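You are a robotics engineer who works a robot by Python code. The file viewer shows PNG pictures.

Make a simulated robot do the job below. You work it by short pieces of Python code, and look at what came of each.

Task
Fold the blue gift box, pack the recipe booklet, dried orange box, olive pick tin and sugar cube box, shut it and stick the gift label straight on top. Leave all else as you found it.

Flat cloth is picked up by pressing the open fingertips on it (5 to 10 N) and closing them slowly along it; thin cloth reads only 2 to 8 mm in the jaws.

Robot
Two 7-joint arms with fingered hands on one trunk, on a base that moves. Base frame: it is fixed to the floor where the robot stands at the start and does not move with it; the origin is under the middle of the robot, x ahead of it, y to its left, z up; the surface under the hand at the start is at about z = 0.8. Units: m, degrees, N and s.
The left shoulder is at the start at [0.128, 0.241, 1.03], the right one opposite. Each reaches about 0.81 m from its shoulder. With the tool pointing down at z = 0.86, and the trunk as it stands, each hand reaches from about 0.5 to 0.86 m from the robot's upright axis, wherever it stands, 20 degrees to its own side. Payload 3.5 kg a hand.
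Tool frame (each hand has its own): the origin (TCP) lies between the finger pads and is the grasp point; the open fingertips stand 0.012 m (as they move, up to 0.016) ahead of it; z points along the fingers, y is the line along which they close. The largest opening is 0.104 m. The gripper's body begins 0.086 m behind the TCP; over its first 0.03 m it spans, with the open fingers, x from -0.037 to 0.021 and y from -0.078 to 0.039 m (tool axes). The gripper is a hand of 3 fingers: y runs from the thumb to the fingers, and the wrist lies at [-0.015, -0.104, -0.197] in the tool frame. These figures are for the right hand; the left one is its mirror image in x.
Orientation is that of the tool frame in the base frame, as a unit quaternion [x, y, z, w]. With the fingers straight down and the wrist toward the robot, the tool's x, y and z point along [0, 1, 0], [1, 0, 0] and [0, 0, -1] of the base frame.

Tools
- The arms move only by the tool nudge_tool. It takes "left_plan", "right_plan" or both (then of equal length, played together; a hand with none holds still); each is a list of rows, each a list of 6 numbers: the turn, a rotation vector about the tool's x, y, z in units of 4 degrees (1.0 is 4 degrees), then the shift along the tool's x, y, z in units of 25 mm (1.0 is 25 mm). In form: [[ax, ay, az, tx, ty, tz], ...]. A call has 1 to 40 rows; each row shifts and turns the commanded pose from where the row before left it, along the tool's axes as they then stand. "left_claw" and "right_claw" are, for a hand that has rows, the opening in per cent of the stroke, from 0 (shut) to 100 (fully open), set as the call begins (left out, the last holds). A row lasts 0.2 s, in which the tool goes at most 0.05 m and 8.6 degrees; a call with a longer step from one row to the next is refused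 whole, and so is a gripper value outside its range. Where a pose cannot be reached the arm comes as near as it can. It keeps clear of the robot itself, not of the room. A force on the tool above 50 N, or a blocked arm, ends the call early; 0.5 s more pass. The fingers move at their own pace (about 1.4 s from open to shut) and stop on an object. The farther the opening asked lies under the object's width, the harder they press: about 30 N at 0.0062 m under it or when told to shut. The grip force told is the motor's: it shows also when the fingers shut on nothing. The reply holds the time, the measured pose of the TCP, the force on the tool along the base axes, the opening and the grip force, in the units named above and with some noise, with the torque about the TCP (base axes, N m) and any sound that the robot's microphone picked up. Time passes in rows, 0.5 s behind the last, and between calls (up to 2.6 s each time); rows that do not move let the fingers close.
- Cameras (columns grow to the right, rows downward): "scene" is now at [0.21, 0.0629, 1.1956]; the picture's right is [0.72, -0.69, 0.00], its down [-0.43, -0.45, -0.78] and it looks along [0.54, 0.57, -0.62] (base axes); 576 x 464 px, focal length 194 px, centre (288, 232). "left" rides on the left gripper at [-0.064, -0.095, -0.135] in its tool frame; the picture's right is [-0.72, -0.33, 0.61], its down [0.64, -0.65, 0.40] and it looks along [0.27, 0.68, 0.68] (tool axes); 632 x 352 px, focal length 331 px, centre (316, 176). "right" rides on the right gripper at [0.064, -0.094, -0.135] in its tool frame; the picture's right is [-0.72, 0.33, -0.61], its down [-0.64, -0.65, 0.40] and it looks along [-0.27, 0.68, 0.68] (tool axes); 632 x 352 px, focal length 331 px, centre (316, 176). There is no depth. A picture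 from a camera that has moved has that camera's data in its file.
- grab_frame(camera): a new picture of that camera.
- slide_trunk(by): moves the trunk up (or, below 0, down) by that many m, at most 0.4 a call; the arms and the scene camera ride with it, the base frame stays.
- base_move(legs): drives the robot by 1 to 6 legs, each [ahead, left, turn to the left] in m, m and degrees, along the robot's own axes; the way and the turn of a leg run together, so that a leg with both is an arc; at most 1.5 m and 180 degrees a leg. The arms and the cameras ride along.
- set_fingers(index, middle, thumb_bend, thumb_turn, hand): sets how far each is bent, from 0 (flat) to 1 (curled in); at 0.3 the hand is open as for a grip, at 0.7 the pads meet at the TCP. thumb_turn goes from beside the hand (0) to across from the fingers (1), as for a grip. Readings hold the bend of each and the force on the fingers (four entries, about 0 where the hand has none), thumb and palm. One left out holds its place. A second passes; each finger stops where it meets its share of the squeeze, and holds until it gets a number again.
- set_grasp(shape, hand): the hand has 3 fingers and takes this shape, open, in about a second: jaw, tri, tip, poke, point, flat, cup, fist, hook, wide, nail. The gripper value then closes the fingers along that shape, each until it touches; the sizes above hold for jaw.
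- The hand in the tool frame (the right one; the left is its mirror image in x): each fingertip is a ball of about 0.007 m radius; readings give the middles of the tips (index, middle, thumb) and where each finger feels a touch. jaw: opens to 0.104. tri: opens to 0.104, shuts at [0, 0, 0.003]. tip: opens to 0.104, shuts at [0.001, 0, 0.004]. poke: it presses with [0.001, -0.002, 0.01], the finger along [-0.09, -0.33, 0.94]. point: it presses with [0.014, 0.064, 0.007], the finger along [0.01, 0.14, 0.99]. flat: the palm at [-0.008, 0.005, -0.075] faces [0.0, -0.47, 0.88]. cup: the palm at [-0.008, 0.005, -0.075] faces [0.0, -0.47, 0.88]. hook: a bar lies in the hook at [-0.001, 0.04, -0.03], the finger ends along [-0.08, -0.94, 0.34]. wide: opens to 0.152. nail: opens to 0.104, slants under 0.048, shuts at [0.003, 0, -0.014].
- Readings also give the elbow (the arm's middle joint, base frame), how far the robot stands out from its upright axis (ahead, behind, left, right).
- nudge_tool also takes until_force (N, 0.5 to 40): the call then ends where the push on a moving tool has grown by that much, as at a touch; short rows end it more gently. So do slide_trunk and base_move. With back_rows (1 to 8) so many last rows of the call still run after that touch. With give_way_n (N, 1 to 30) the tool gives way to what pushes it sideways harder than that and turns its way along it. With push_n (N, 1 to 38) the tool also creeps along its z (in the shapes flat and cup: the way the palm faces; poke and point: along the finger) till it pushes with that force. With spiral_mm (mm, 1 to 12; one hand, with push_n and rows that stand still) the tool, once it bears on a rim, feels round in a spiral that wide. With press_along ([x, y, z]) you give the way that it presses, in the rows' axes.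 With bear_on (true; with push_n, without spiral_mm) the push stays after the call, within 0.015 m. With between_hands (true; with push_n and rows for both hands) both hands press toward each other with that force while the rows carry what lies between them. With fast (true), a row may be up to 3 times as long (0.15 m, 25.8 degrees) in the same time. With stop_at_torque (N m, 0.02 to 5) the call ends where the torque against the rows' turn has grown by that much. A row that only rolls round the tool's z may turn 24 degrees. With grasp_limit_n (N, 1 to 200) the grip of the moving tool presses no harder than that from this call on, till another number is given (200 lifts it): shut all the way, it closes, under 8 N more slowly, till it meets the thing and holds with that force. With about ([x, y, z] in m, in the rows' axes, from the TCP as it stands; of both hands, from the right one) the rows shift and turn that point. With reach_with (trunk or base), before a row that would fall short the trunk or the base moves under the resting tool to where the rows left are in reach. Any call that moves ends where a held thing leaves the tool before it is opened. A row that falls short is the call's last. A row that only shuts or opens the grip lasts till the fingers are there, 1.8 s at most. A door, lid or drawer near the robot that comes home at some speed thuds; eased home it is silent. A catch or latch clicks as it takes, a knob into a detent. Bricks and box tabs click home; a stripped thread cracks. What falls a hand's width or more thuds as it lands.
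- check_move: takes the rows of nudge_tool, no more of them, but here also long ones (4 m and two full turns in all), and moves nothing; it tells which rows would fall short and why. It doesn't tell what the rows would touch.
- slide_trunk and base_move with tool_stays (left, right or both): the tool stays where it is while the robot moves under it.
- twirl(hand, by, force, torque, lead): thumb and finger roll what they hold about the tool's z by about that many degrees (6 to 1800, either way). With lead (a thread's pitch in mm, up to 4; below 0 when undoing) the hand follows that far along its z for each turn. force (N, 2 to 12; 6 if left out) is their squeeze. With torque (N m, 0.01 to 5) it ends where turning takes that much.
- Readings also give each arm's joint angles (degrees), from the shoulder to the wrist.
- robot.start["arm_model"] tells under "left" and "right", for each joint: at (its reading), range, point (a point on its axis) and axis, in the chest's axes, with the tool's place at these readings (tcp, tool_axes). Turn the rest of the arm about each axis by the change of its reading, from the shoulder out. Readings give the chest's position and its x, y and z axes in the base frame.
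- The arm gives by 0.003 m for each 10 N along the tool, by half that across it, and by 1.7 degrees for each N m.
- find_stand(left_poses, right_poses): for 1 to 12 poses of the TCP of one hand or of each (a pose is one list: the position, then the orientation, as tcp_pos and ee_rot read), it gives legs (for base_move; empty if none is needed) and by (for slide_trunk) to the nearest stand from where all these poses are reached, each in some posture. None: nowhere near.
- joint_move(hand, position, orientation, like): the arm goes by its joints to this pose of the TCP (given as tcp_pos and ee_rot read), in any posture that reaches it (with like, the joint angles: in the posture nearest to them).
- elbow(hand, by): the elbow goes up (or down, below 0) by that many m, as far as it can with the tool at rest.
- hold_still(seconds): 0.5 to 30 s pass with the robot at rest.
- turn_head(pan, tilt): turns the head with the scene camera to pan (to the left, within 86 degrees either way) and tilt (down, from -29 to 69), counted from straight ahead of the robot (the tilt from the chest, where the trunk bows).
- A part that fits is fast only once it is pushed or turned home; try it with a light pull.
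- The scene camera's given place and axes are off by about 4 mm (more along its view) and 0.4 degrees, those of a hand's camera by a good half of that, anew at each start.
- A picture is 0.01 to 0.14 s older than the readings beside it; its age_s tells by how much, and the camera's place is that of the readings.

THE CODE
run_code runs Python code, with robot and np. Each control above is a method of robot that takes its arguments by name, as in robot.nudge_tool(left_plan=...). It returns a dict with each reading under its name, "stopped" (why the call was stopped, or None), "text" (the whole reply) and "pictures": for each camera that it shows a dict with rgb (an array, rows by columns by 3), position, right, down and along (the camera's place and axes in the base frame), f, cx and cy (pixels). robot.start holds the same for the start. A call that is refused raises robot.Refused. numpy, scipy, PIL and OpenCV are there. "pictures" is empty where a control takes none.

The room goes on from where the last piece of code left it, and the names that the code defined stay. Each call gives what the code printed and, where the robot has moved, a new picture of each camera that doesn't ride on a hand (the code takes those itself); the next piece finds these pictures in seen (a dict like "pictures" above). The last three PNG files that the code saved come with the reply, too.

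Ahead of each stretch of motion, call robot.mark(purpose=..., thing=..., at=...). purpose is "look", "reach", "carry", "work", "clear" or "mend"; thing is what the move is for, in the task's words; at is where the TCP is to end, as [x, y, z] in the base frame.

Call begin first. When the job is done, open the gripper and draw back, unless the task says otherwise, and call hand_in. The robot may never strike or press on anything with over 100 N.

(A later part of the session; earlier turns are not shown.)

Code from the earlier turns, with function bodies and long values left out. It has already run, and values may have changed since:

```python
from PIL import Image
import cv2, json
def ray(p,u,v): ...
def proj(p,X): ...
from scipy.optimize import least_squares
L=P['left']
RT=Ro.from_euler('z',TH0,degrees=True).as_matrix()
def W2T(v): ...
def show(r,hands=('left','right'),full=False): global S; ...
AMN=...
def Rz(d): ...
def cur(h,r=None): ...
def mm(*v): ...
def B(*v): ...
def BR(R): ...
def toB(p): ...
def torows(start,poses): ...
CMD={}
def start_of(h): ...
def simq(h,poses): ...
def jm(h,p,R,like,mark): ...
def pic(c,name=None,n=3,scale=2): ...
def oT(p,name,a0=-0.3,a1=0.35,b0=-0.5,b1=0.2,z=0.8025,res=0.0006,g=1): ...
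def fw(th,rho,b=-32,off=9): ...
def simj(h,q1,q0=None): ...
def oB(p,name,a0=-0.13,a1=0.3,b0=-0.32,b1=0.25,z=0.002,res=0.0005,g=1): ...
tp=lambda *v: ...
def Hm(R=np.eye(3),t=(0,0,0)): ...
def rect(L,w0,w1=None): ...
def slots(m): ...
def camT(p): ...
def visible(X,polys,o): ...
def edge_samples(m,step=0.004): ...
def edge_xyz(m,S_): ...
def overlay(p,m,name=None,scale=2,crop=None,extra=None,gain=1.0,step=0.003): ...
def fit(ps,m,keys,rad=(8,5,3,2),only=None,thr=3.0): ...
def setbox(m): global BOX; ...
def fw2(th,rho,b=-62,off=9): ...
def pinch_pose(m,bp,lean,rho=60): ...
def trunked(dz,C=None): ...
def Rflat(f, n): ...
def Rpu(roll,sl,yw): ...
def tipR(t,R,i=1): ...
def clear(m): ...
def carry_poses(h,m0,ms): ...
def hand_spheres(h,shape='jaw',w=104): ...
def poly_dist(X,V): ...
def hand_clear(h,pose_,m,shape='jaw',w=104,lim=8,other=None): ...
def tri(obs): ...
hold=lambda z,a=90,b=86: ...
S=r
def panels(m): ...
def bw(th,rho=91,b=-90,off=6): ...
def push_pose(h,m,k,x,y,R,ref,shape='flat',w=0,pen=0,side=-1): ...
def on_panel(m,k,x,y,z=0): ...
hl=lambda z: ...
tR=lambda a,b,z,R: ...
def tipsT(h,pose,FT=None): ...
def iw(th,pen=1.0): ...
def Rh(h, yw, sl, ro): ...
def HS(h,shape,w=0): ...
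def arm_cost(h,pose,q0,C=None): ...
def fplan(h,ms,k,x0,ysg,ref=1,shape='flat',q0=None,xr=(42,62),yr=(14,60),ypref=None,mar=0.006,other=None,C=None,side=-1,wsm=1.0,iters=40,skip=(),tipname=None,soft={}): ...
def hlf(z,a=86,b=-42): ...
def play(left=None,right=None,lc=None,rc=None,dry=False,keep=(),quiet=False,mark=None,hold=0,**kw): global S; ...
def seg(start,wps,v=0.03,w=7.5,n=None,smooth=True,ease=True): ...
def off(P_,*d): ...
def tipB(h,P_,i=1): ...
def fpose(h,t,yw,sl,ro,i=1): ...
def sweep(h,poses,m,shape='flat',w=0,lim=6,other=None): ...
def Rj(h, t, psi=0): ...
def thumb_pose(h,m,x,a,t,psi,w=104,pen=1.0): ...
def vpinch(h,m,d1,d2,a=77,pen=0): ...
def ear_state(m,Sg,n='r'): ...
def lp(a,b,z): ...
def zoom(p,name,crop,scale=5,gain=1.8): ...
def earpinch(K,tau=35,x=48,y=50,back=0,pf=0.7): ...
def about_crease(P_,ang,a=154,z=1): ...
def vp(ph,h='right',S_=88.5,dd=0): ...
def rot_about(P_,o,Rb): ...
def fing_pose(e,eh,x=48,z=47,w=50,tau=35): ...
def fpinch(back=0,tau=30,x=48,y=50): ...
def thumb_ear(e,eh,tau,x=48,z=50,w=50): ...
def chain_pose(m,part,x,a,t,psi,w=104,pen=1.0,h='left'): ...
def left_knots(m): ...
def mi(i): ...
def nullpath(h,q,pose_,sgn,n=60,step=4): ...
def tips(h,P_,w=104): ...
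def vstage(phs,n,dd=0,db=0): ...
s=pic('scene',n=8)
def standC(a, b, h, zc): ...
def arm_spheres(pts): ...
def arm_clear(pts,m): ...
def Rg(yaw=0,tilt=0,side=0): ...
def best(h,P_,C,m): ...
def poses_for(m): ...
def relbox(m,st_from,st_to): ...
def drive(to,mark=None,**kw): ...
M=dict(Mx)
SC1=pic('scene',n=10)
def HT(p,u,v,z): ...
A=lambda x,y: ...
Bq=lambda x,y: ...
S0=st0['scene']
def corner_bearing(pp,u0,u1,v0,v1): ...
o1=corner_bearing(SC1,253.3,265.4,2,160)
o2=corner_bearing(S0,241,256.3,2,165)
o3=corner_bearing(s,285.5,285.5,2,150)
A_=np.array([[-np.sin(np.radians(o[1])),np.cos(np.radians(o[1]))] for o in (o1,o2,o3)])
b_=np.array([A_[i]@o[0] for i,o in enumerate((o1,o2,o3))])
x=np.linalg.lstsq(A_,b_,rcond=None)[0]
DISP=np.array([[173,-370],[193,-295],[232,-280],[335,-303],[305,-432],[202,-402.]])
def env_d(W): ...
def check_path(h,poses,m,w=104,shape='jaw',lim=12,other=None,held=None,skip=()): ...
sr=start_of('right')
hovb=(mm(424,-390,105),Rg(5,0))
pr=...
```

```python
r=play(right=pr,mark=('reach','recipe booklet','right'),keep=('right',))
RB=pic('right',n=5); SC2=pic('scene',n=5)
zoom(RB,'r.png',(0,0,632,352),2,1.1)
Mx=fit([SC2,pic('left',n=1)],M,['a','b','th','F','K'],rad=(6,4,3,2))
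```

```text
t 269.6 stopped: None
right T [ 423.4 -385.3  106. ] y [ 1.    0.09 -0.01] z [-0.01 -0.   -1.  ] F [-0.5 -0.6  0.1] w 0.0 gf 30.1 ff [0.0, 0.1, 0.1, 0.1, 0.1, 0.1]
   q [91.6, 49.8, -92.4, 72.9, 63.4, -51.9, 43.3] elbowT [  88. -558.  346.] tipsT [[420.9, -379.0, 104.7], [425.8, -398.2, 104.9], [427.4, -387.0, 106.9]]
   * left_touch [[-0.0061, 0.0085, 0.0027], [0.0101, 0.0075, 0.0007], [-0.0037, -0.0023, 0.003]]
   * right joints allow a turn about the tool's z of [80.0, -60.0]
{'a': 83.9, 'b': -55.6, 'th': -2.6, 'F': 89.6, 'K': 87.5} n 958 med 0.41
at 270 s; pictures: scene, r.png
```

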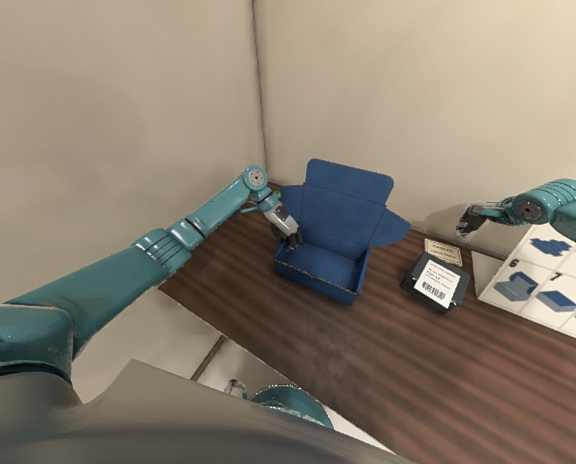

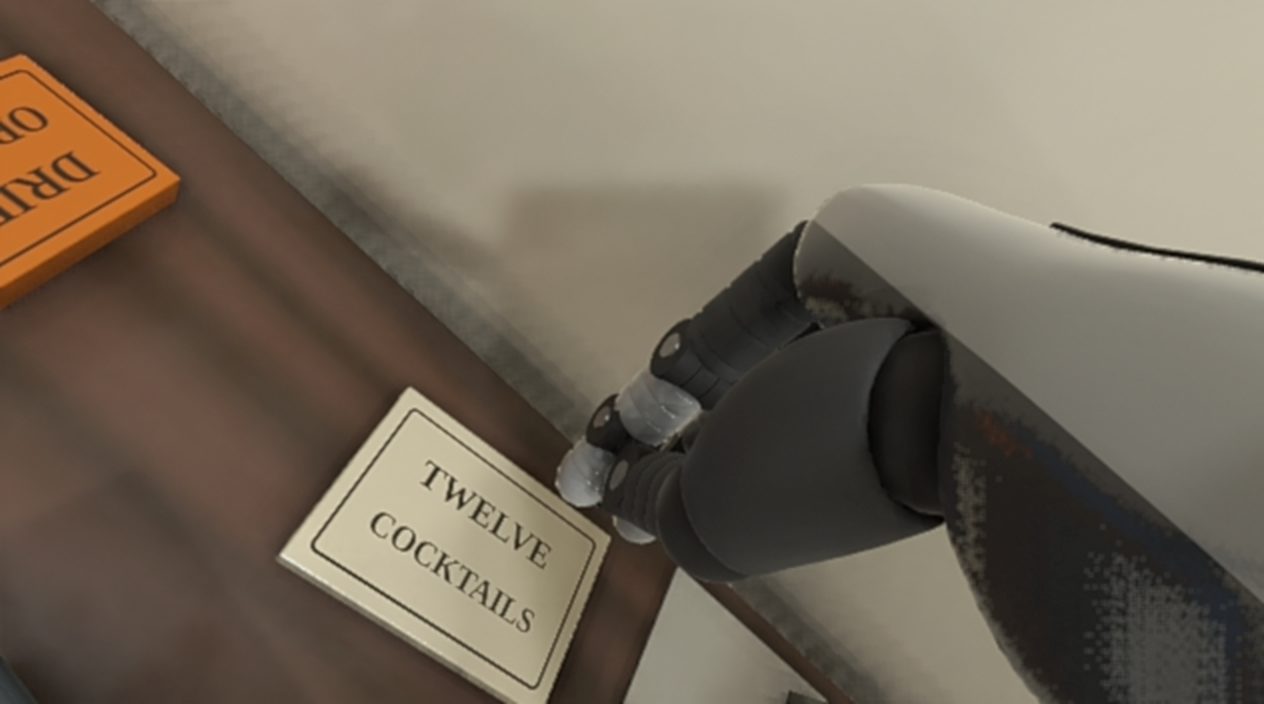

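```python
def cub(c):
    # c: a,b,yaw,la,lb,h -> 8 corners (T, m); top first
    Z=Rz(c[2]); return np.array([mm(c[0],c[1],0)+Z@mm(sa*c[3]/2,sb*c[4]/2,z) for z in (1.3+c[5],1.3) for sa,sb in ((1,1),(1,-1),(-1,-1),(-1,1))])
def draw_cub(pp,cs,name,crop,scale,gain=1.1):
    x0,y0,x1,y1=crop; rgb=np.asarray(pp['rgb'])[y0:y1,x0:x1]; im=np.array(Image.fromarray(rgb).resize(((x1-x0)*scale,(y1-y0)*scale),Image.LANCZOS)); im=np.clip(255*(im/255.)**(1/gain),0,255).astype(np.uint8)
    for c in cs:
        V=cub(c)
        for i,j in [(0,1),(1,2),(2,3),(3,0),(4,5),(5,6),(6,7),(7,4),(0,4),(1,5),(2,6),(3,7)]:
            for u,v in (proj(camT(pp),V[i]+(V[j]-V[i])*np.linspace(0,1,max(2,int(np.linalg.norm(V[j]-V[i])/0.004)))[:,None])-[x0,y0])*scale: cv2.circle(im,(int(u),int(v)),1,(0,90,255) if i<4 and j<4 else (0,255,0),-1)
    Image.fromarray(im).save(name)
def fit_cub(c0,obs,fix=()):
    free=[i for i in range(6) if i not in fix]
    def f(x):
        c=np.array(c0,float); c[free]=x; V=cub(c); return np.concatenate([(proj(camT(pp),V[i])-[u,v])*w for pp,i,u,v,w in obs]+[0.01*(x-np.array(c0,float)[free])])
    s_=least_squares(f,np.array(c0,float)[free]); c=np.array(c0,float); c[free]=s_.x; print(np.round(c,1),'res',np.round(s_.fun[:2*len(obs)],1)); return c
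H=lambda x,y:(x/2,y/2)
cB=fit_cub([433,-389,5,74,105,5],[(RB,0,*H(411,386.5),1),(RB,3,*H(279,553),1),(RB,7,*H(278,561),1),(RB,1,*H(611,538),1),(SC1,0,*A(277,255),.5),(SC1,2,*A(803,637),.5),(S0,0,*Bq(260,233),.5),(S0,2,*Bq(828,722),.5)])
print('table edge',[HT(RB,*H(*x),1.3)[:2] for x in ((90,0),(300,195),(560,432),(835,680))])
print([HT(RB,*H(*x),z)[:2] for x,z in (((22,54),16),((180,177),16),((178,200),1.3),((0,308),1.3))])
draw_cub(RB,[cB],'r.png',(110,170,330,352),5); zoom(L,'l.png',(350,20,430,90),12,1.1)
```

```text
[ 433.2 -390.1    6.    75.4  106.5    5.3] res [ 0.1  0.3  0.7  1.1 -0.9 -1.3  0.  -0.2  0.1 -0.1  0.4 -0.1  0.1 -0.   0.1 -0.1]
table edge [array([ 498.2, -149.7]), array([ 499.2, -248.1]), array([ 502.4, -394.6]), array([ 508. , -593.4])]
[array([ 454.3, -172.9]), array([ 459.7, -228.2]), array([ 461. , -228.6]), array([ 396.7, -233.6])]
at 270 s; pictures: r.png, l.png
```

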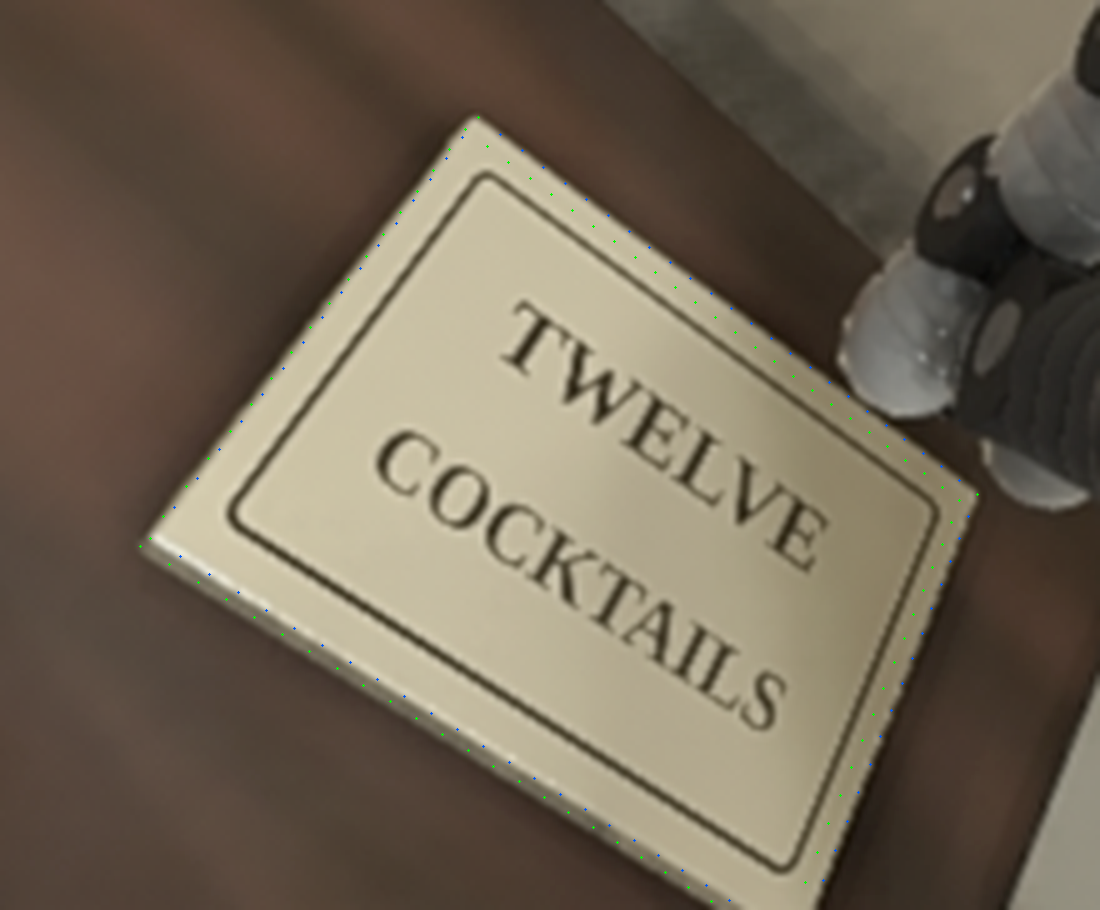

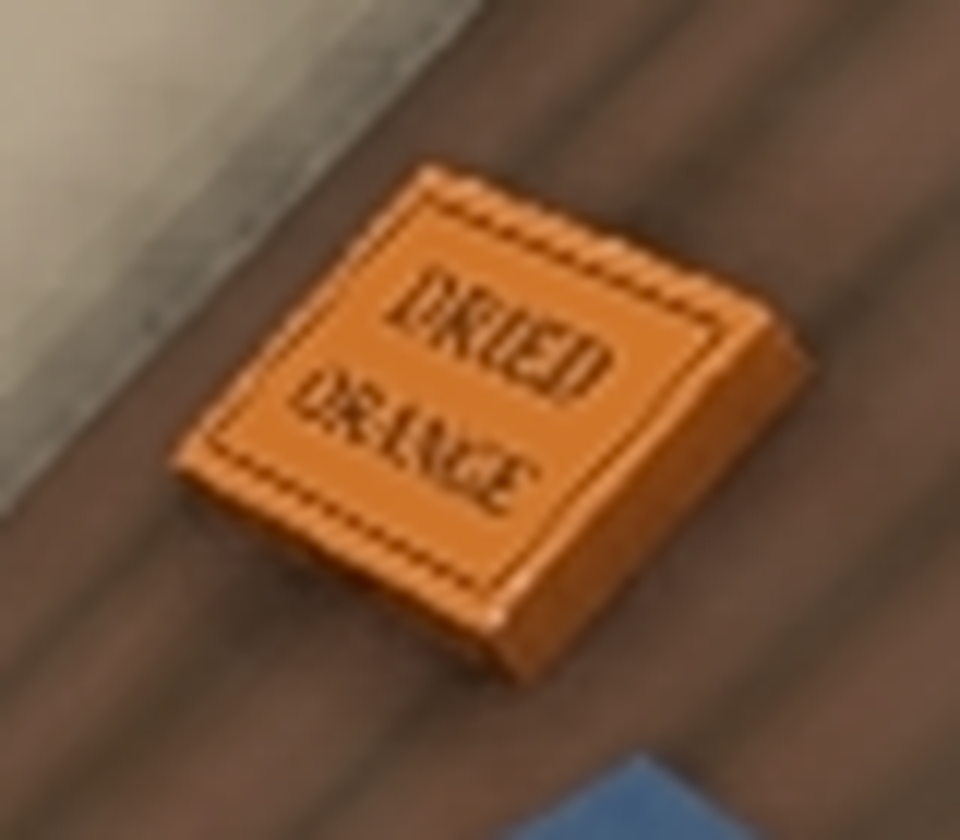

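```python
cO=fit_cub([418,-203,5,80,56,16],[(RB,0,*H(22,54),1),(RB,1,*H(180,177),1),(RB,5,*H(178,200),1),(L,1,350+425/12,20+160/12,1),(L,0,350+165/12,20+465/12,1),(L,3,350+498/12,20+622/12,1),(L,2,350+775/12,20+308/12,1),(L,6,350+820/12,20+370/12,1),(L,7,350+530/12,20+690/12,1)])
CMD.pop('right',None); sr=start_of('right')
G=(mm(433,-388.5,19),Rg(6,0))
pr=seg(sr,[(mm(431,-388.5,60),G[1]),G],v=0.02)
r=play(right=pr,rc=85,mark=('reach','recipe booklet','right'),keep=('right',),grasp_limit_n=12)
RB2=pic('right',n=2); draw_cub(RB2,[cB],'r.png',(0,0,632,352),2)
```

```text
[ 419.1 -203.6    5.5   78.4   56.3   13.4] res [ 0.3 -0.4  0.7  0.1 -1.1 -0.6  0.9  0.3  1.  -0.1 -0.7  0.7  0.4 -0.7  0.  -0.4  0.3 -0.1]
t 272.0 stopped: None
right T [ 432.3 -389.3   19. ] y [0.99 0.1  0.01] z [ 0.01 -0.   -1.  ] F [0.5 0.6 0.8] w 0.0874 gf 0.1 ff [0.0, 0.1, 0.0, 0.0, 0.0, 0.1]
   q [82.6, 44.3, -94.3, 61.7, 61.2, -39.7, 42.6] elbowT [  96. -534.  308.] tipsT [[482.3, -378.0, 15.9], [483.8, -395.0, 16.3], [380.9, -394.9, 15.6]]
   * left_touch [[-0.0063, 0.0096, 0.0024], [0.0096, 0.0071, 0.0006], [-0.0039, -0.0001, 0.0009]]
   * right joints allow a turn about the tool's z of [70.0, -10.0]
at 272 s; pictures: scene, r.png
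```

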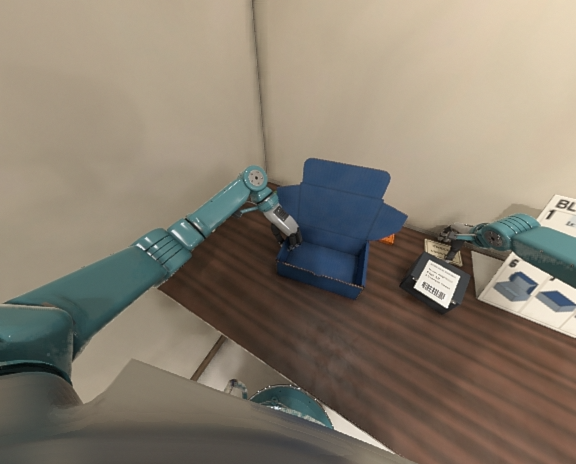

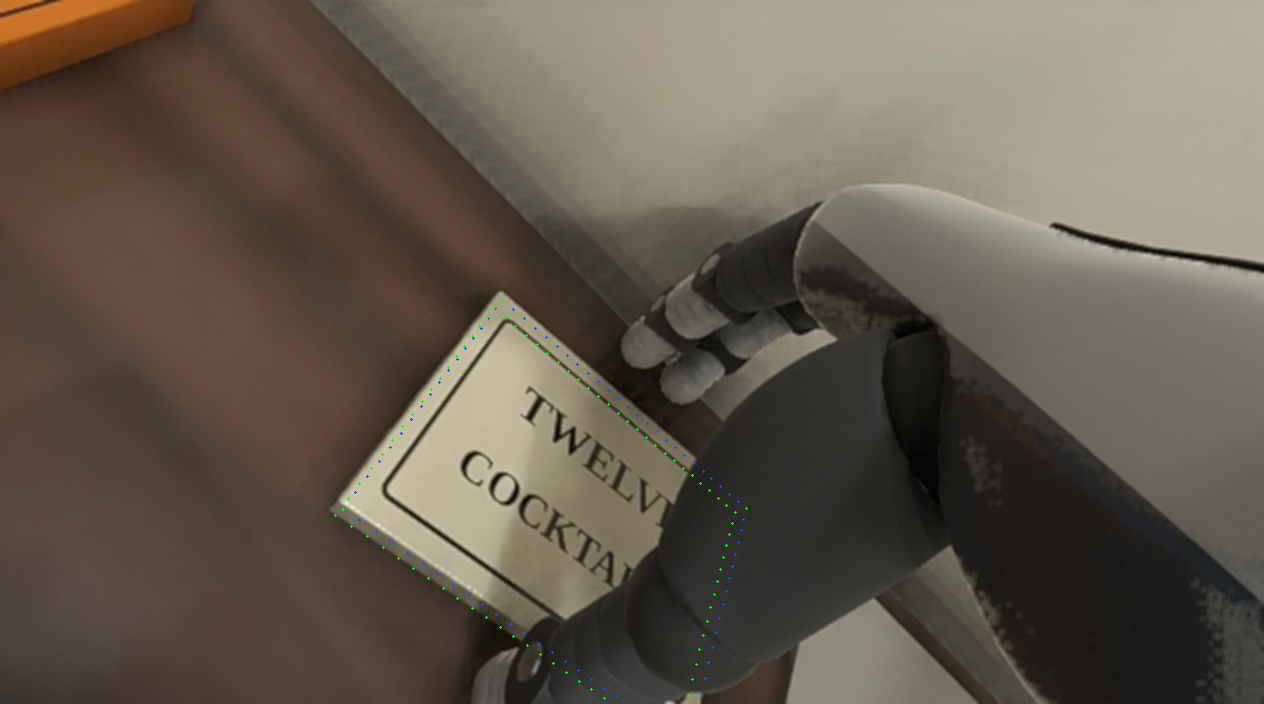

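```python
sr=start_of('right')
r=play(right=seg(sr,[(sr[0]+mm(0.7,0,-11),sr[1])],n=4,ease=False),until_force=2.5,mark=('reach','recipe booklet','right'))
sr=start_of('right')
r=play(right=[sr]*4,rc=0,grasp_limit_n=12,mark=('reach','recipe booklet','right'),keep=('right',))
RB2=pic('right',n=2); draw_cub(RB2,[cB],'r.png',(0,0,632,352),2)
SC2=pic('scene',n=4); Mx=fit([SC2,pic('left',n=1)],dict(M,th=3),['a','b','th','F','K'],rad=(12,8,4,3,2)); overlay(SC2,Mx,'s.png',3,(190,100,520,370))
```

```text
t 273.5 stopped: stopped in row 4 (right hand): the force on the tool changed by as much as was asked; the commanded pose now lies on the row's line, as far along as the tool got
right T [ 434.6 -387.6   12. ] y [0.99 0.1  0.01] z [ 0.01  0.   -1.  ] F [-0.3  0.2  0.7] w 0.0872 gf 0.1 ff [0.0, 0.8, 0.0, 0.0, 0.0, 0.1]
   q [81.5, 43.5, -94.0, 60.1, 61.0, -38.6, 42.2] elbowT [  97. -528.  304.] tipsT [[484.6, -376.2, 9.0], [486.1, -393.2, 9.3], [383.2, -393.1, 8.6]]
   * left_touch [[-0.0062, 0.0088, 0.0019], [0.0099, 0.0075, 0.0021], [-0.0023, -0.001, 0.0009]]
   * right_touch [None, [-0.0081, 0.0527, 0.0119], None]
   * right joints allow a turn about the tool's z of [70.0, -10.0]
   * stopped in row 4 (right hand) the force on the tool changed by as much as was asked; the commanded pose now lies on the row's line, as far along as the tool got
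t 274.8 stopped: None
right T [ 434.3 -387.7   12.1] y [0.99 0.1  0.01] z [ 0.01 -0.   -1.  ] F [-0.2  0.2  1.4] w 0.068 gf 11.8 ff [4.5, 1.8, 0.0, 0.1, 6.6, 0.0]
   q [81.6, 43.5, -94.0, 60.1, 61.1, -38.7, 42.2] elbowT [  97. -528.  304.] tipsT [[474.7, -377.7, 8.0], [477.0, -394.1, 9.1], [390.1, -391.9, 8.6]]
   * left_mean force [0.15, 0.04, 0.1]
   * left_touch [[-0.0053, 0.0079, 0.0026], [0.0112, 0.0079, 0.0018], [0.0002, -0.0008, 0.0012]]
   * right_mean force [0.28, -0.14, 0.91]
   * right_touch [[0.0058, 0.0363, 0.004], [-0.0097, 0.0373, 0.0058], [0.0008, -0.0391, 0.0026]]
   * right joints allow a turn about the tool's z of [70.0, -10.0]
{'a': 76.6, 'b': -64.4, 'th': 2.5, 'F': 195.1, 'K': 83.9} n 986 med 0.26
at 275 s; pictures: scene, r.png, s.png
```

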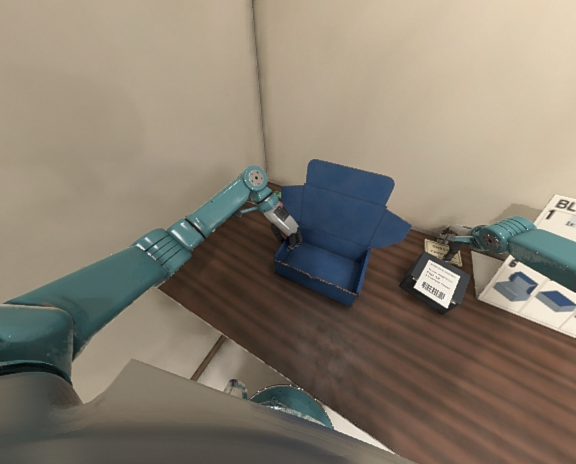

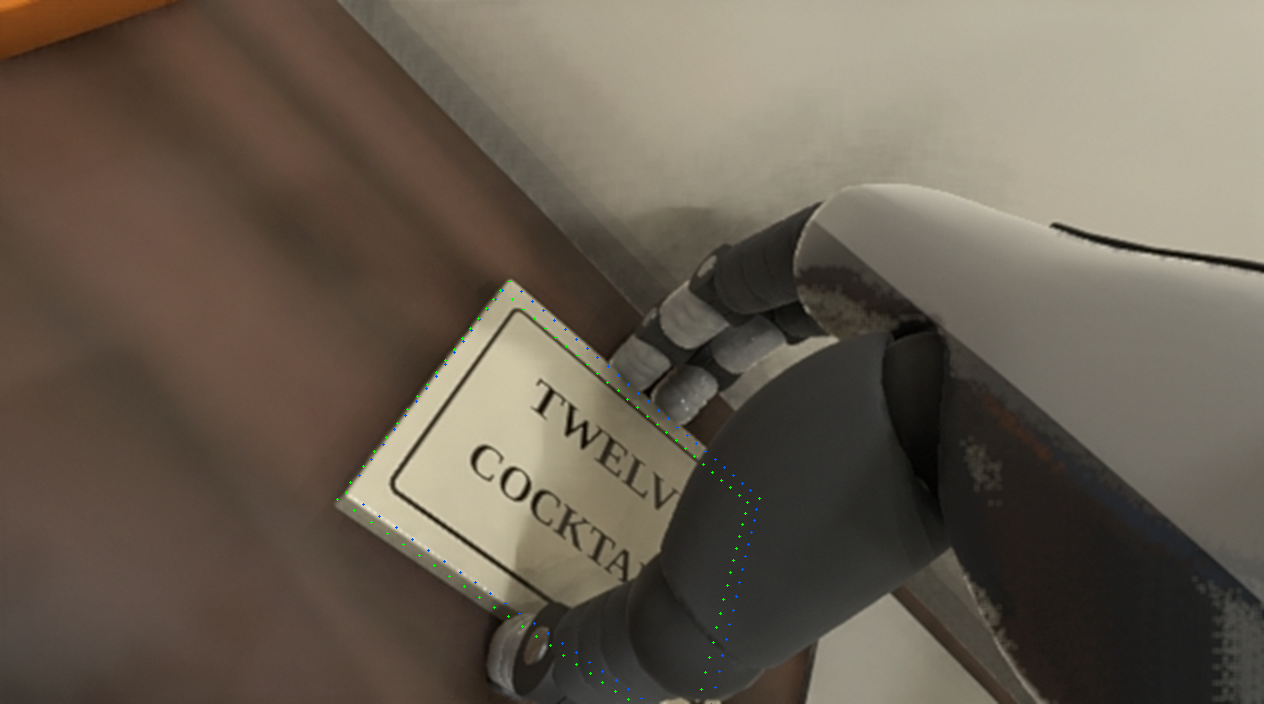

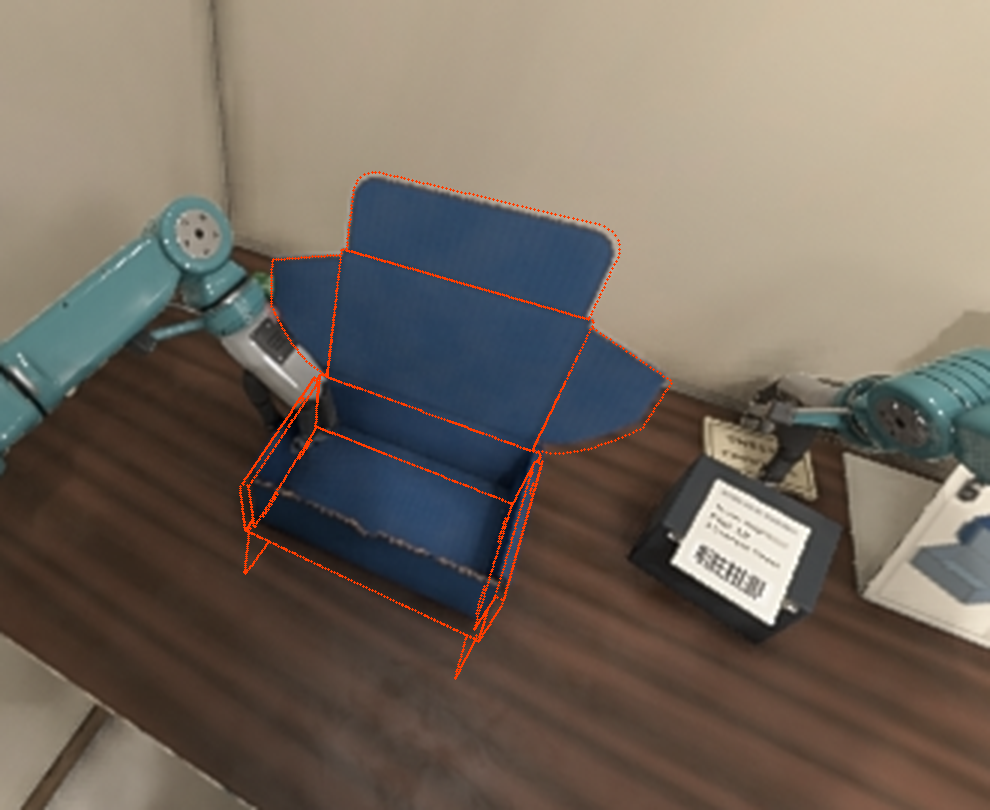

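```python
LP=pic('left',n=1)
M=dict(M,F=87.5,K=88.5)
Mx=fit([SC2,LP],dict(M,a=86,b=-56,th=0),['a','b','th'],rad=(8,4,3,2))
Mx=fit([SC2,LP],dict(Mx,roll=0.5),['a','b','th','roll','K'],rad=(6,4,3,2))
overlay(SC2,Mx,'s.png',5,(250,140,430,320)); overlay(LP,Mx,'l.png',2,gain=1.4); show(S,('left',))
```

```text
{'a': 93.1, 'b': -60.4, 'th': 1.4} n 1319 med 0.28
{'a': 95.6, 'b': -63.3, 'th': 2.5, 'roll': 0.3, 'K': 89.9} n 1546 med 0.26
t 274.8 stopped: None
left T [167.3  59.7  44. ] y [ 0.   -1.    0.06] z [-0.   -0.06 -1.  ] F [ 0.8 -0.6  0.5] w 0.0094 gf 30.0 ff [16.5, 9.6, 0.1, 0.0, 26.1, 0.1]
   q [57.5, 20.9, -38.4, 68.9, 81.1, -91.9, -74.8] elbowT [-94. 203. 205.] tipsT [[162.1, 47.0, 41.1], [178.2, 46.9, 42.4], [166.4, 65.3, 42.4]]
   * left_mean force [0.15, 0.04, 0.1]
   * left_touch [[-0.0053, 0.0079, 0.0026], [0.0112, 0.0079, 0.0018], [0.0002, -0.0008, 0.0012]]
   * right_mean force [0.28, -0.14, 0.91]
   * right_touch [[0.0058, 0.0363, 0.004], [-0.0097, 0.0373, 0.0058], [0.0008, -0.0391, 0.0026]]
   * right joints allow a turn about the tool's z of [70.0, -10.0]
at 275 s; pictures: s.png, l.png
```

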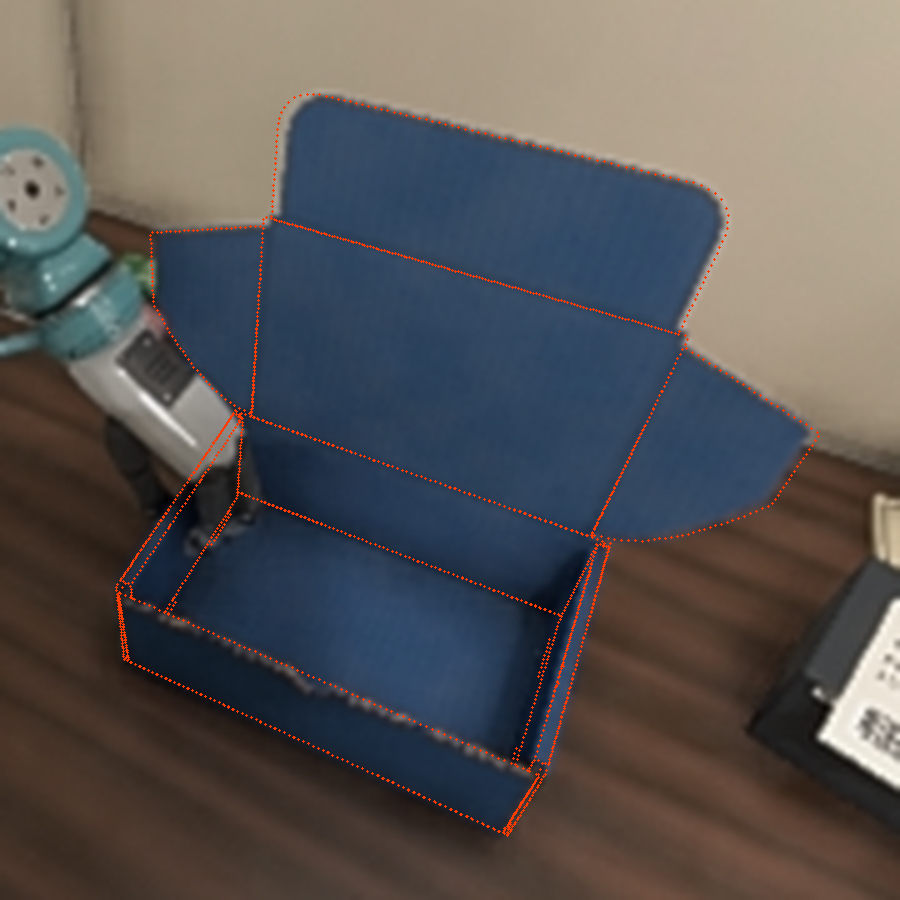

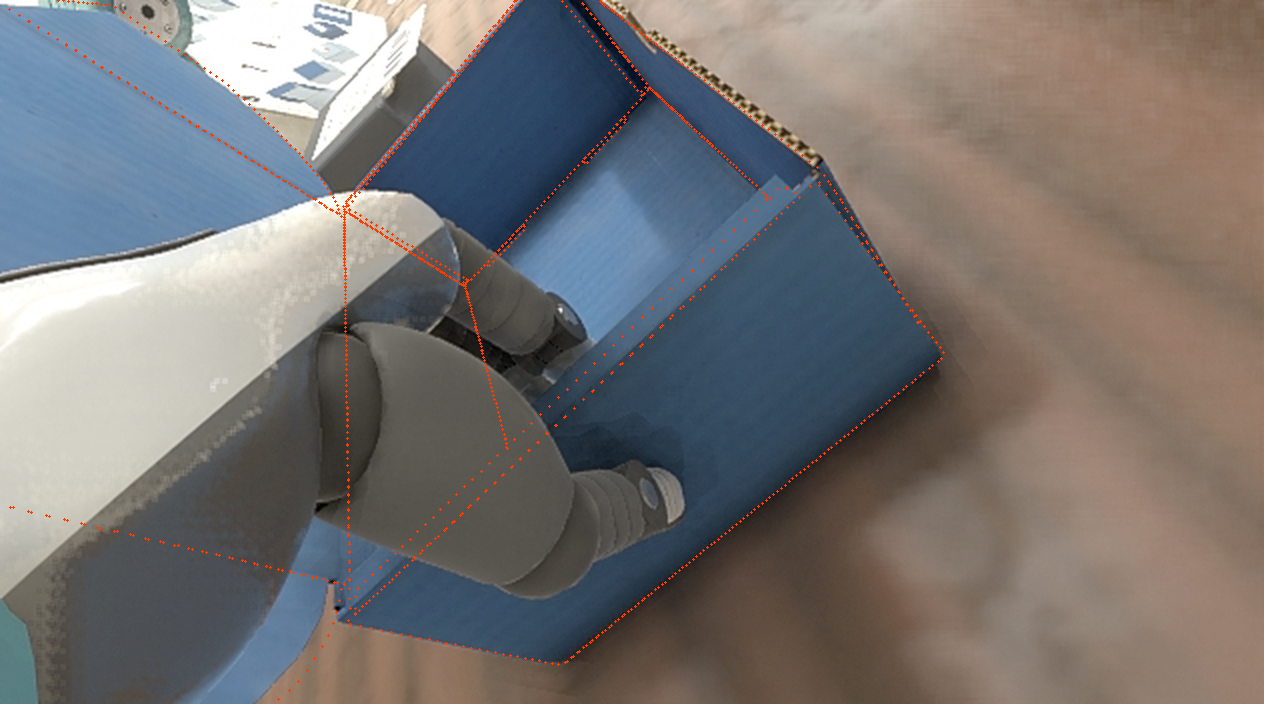

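```python
M=dict(Mx,roll=0,K=89); setbox(M)
def held_pts(c,P_):
    V=cub(c); E=np.concatenate([V[i]+(V[j]-V[i])*np.linspace(0,1,12)[:,None] for i,j in [(0,1),(1,2),(2,3),(3,0),(4,5),(5,6),(6,7),(7,4)]]); return (E-P_[0])@P_[1]
hB=held_pts(cB,cur('right'))
sr=start_of('right'); CMD.pop('left',None); sl=start_of('left')
Rp=BR(Rg(90))
pr=[(sr[0]+mm(0,0,4),sr[1]),(sr[0]+mm(-1,0,14),sr[1])]
pr+=seg(pr[-1],[(mm(424,-388,108),Rg(8)),(mm(310,-378,122),Rg(30)),(mm(185,-320,122),Rg(72)),(B(72,-140,120),Rp),(B(76,-42,108),Rp)],v=0.04,w=7.5)
wait=(mm(205,190,125),Rg(-20,5))
pl=[sl,sl,(sl[0]+mm(0,0,8),sl[1])]; pl+=seg(pl[-1],[(sl[0]+mm(-4,0,62),sl[1]),(mm(165,130,122),Rg(-60,3)),wait],n=len(pr)-6)
pl+=[pl[-1]]*3
print(len(pr),len(pl))
check_path('right',pr,M,70,held=hB,other=lambda i:('left',pl[i],'jaw',40)); check_path('left',pl,M,40); play(left=pl,right=pr,dry=True)
```

```text
20 20
right model: err 0.0000 q [ 92.  33. -94.  98.  93. -48. -16.] elbow [ 120. -473.  341.] wrist [ 193. -206.  307.]
  0 [ 435. -388.   16.] {'env-middle': 3, 'held-env': 3}
  1 [ 434. -388.   26.] {'env-middle': 4}
  2 [ 433. -388.   47.] {'env-middle': 4}
  3 [ 430. -388.   86.] {'env-middle': 7}
left model: err 0.0000 q [ 49.  35. -23.  93.  55. -77. -10.] elbow [-159.  263.  199.] wrist [ 96. 246. 312.]
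  0 [167.  60.  44.] {'Il-indextip': 11}
  1 [167.  60.  44.] {'Il-indextip': 11}
  2 [167.  60.  52.] {'Il-indextip': 11}
  3 [166.  60.  66.] {'Il-indextip': 11}
left model: err 0.0000 q [ 49.  35. -23.  93.  55. -77. -10.] elbow [-159.  263.  199.] wrist [ 96. 246. 312.]
right model: err 0.0000 q [ 92.  33. -94.  98.  93. -48. -16.] elbow [ 120. -473.  341.] wrist [ 193. -206.  307.]
CHECK 20 rows: every row is in reach
left fingertips at the last pose, as now bent (base frame): [[0.508, 0.708, 0.923], [0.513, 0.724, 0.926], [0.492, 0.718, 0.925]]
right fingertips at the last pose, as now bent (base frame): [[0.475, 0.462, 0.906], [0.492, 0.465, 0.907], [0.49, 0.378, 0.907]]
at 275 s; pictures: scene
```

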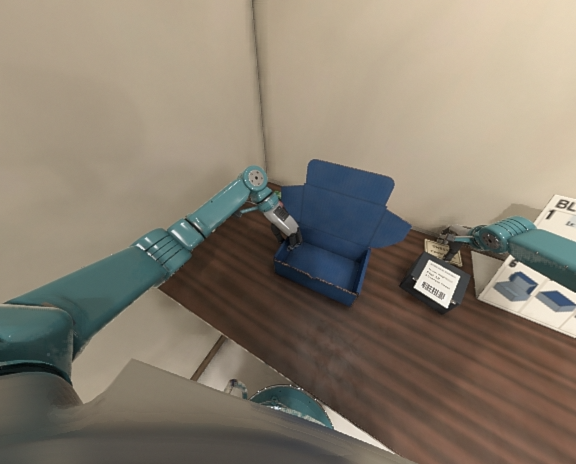

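```python
wait=(mm(222,192,112),Rg(-18,7))
pl=[sl,sl,(sl[0]+mm(0,0,8),sl[1])]; pl+=seg(pl[-1],[(sl[0]+mm(-4,0,62),sl[1]),(mm(172,135,116),Rg(-60,3)),wait],n=len(pr)-6); pl+=[pl[-1]]*3
check_path('left',pl[4:],M,40)
r=play(left=pl,right=pr,lc=38,mark=('carry','recipe booklet','right'),keep=('right','left'))
ps=[pic('scene',n=4),pic('left',n=4),pic('right',n=3)]
Mx=fit(ps,M,['a','b','th'],rad=(10,6,4,3,2)); overlay(ps[2],Mx,'r.png',2,gain=1.3); zoom(ps[1],'l.png',(0,0,632,352),2,1.1); overlay(ps[0],Mx,'s.png',3,(190,100,520,370))
```

```text
left model: err 0.0000 q [ 48.  33. -22.  90.  53. -73. -11.] elbow [-155.  254.  193.] wrist [105. 246. 295.]
t 279.3 stopped: stopped in row 20 (right hand): the held thing left the tool; the commanded pose is now the measured one
left T [221.4 190.2 113.5] y [ 0.94 -0.3   0.13] z [ 0.12 -0.04 -0.99] F [-1.   0.1 -0.2] w 0.0391 gf 0.2 ff [0.0, 0.0, 0.1, 0.1, 0.0, 0.0]
   q [48.4, 34.0, -23.8, 90.9, 53.6, -71.4, -10.0] elbowT [-159.  260.  196.] tipsT [[245.6, 176.1, 113.2], [250.8, 192.1, 112.8], [196.1, 198.0, 107.0]]
right T [ 172.6 -151.   118.6] y [-0.05  1.    0.  ] z [-0.01  0.   -1.  ] F [-0.8 -0.1  1.2] w 0.0306 gf 0.0 ff [0.0, 0.0, 0.0, 0.0, 0.0, 0.0]
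   q [90.7, 41.6, -91.2, 103.9, 95.2, -49.9, -20.1] elbowT [ 107. -519.  344.] tipsT [[165.3, -130.6, 115.2], [181.9, -124.1, 115.2], [173.6, -173.8, 115.6]]
   * left joints allow a turn about the tool's z of [80.0, -160.0]
   * right joints allow a turn about the tool's z of [170.0, -160.0]
   * stopped in row 20 (right hand) the held thing left the tool; the commanded pose is now the measured one
{'a': 96.3, 'b': -60.7, 'th': 5.3} n 219 med 0.46
at 280 s; pictures: scene, r.png, l.png, s.png
```

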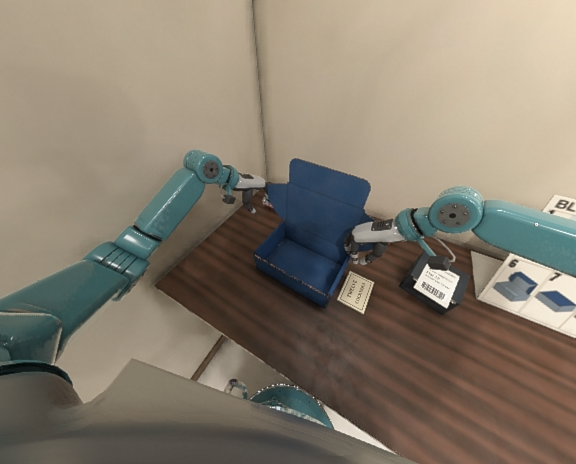

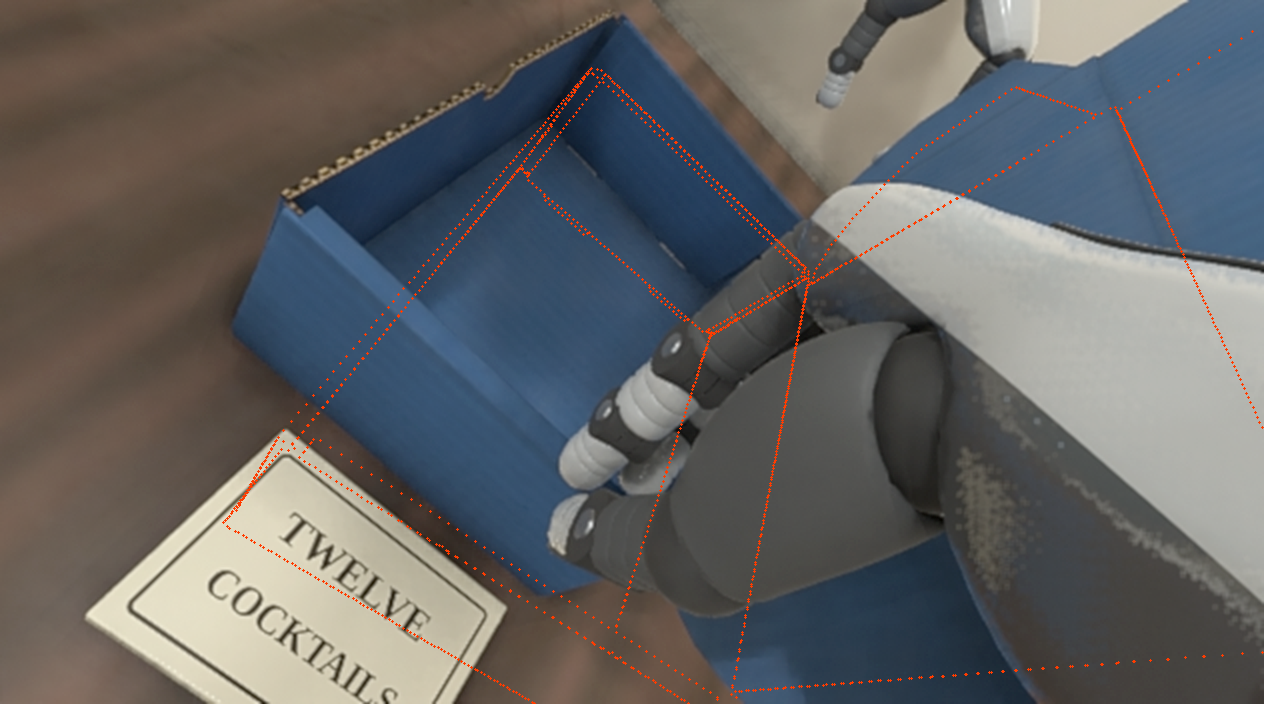

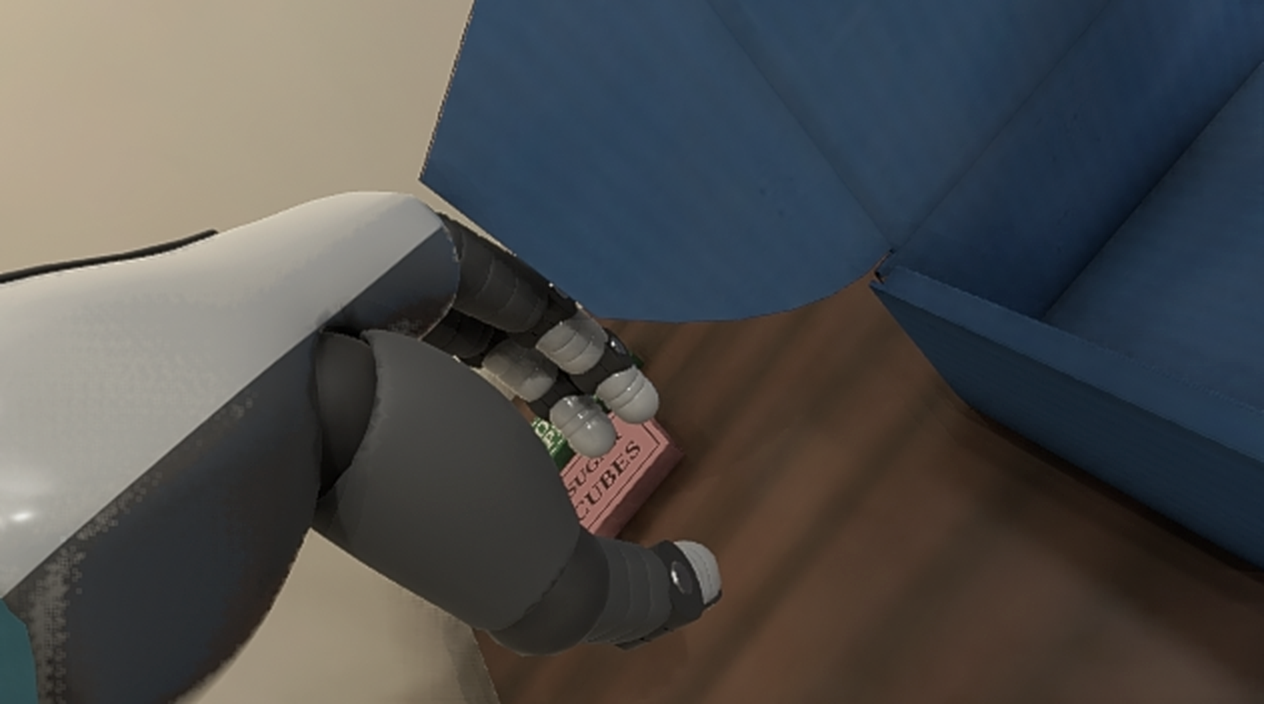

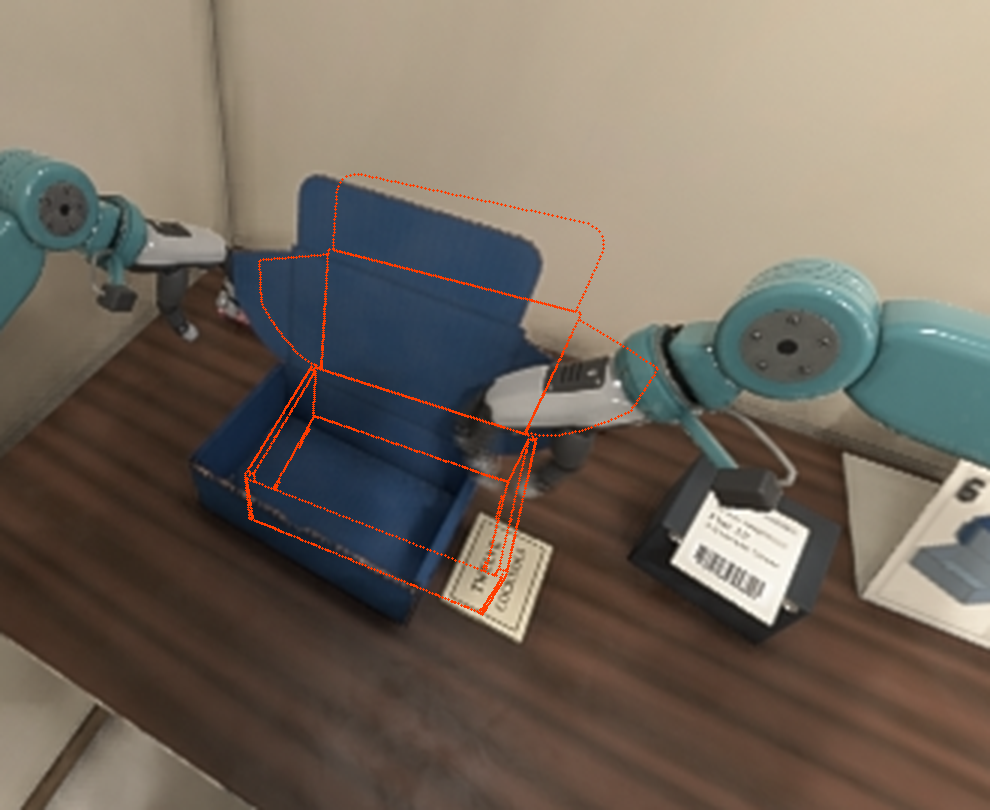

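```python
print(r['text'][:300]); print(r.get('heard'))
Mx=fit(ps,dict(M,a=85,b=8,th=-6),['a','b','th'],rad=(16,10,6,4,3,2)); Mx=fit(ps,Mx,['a','b','th','F','K'],rad=(5,3,2))
RP=ps[2]
print([HT(RP,*H(*x),6.3) for x in ((286,430),(507,607),(85,614))])
cB2=fit_cub([150,-160,90,75,106,5],[(RP,0,*H(286,430),1),(RP,1,*H(507,607),1),(RP,3,*H(85,613),1),(ps[0],2,190+553/3,100+547/3,.5),(ps[0],3,190+522/3,100+642/3,.5)],fix=(3,4,5))
overlay(RP,Mx,'r.png',2,gain=1.3,extra=cub(cB2)[:4]); overlay(ps[0],Mx,'s.png',3,(190,100,520,370),extra=cub(cB2)[:4]);  overlay(ps[1],Mx,'l.png',2,gain=1.3)
```

```text
time_s: 279.3
left_tcp_pos: [0.5142, 0.7181, 0.9135]
left_ee_rot: [0.787, 0.613, 0.039, 0.05]
left_ft_force: [-1.0, 0.0, -0.2]
left_torque: [-0.02, 0.0, 0.01]
left_gripper_width: 0.0391
left_gripper_force: 0.2
left_shape: jaw
left_bend: [0.54, 0.55, 0.54, 1.0]
left_finger forces: [0.0, 0.0, 0.1, 0.1
None
{'a': 67.5, 'b': -2.9, 'th': -3.1} n 1757 med 0.31
{'a': 68.3, 'b': -4.1, 'th': -2.8, 'F': 86.4, 'K': 89.2} n 1729 med 0.29
[array([  99.1, -143.8,    6.3]), array([ 205.8, -145.8,    6.3]), array([  97. , -218.8,    6.3])]
[ 151.  -182.5   88.5   75.   106.     5. ] res [ 0.1 -0.3 -1.   0.   0.6  0.3  0.4  0.4  0.3  0.4]
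at 280 s; pictures: r.png, s.png, l.png
```

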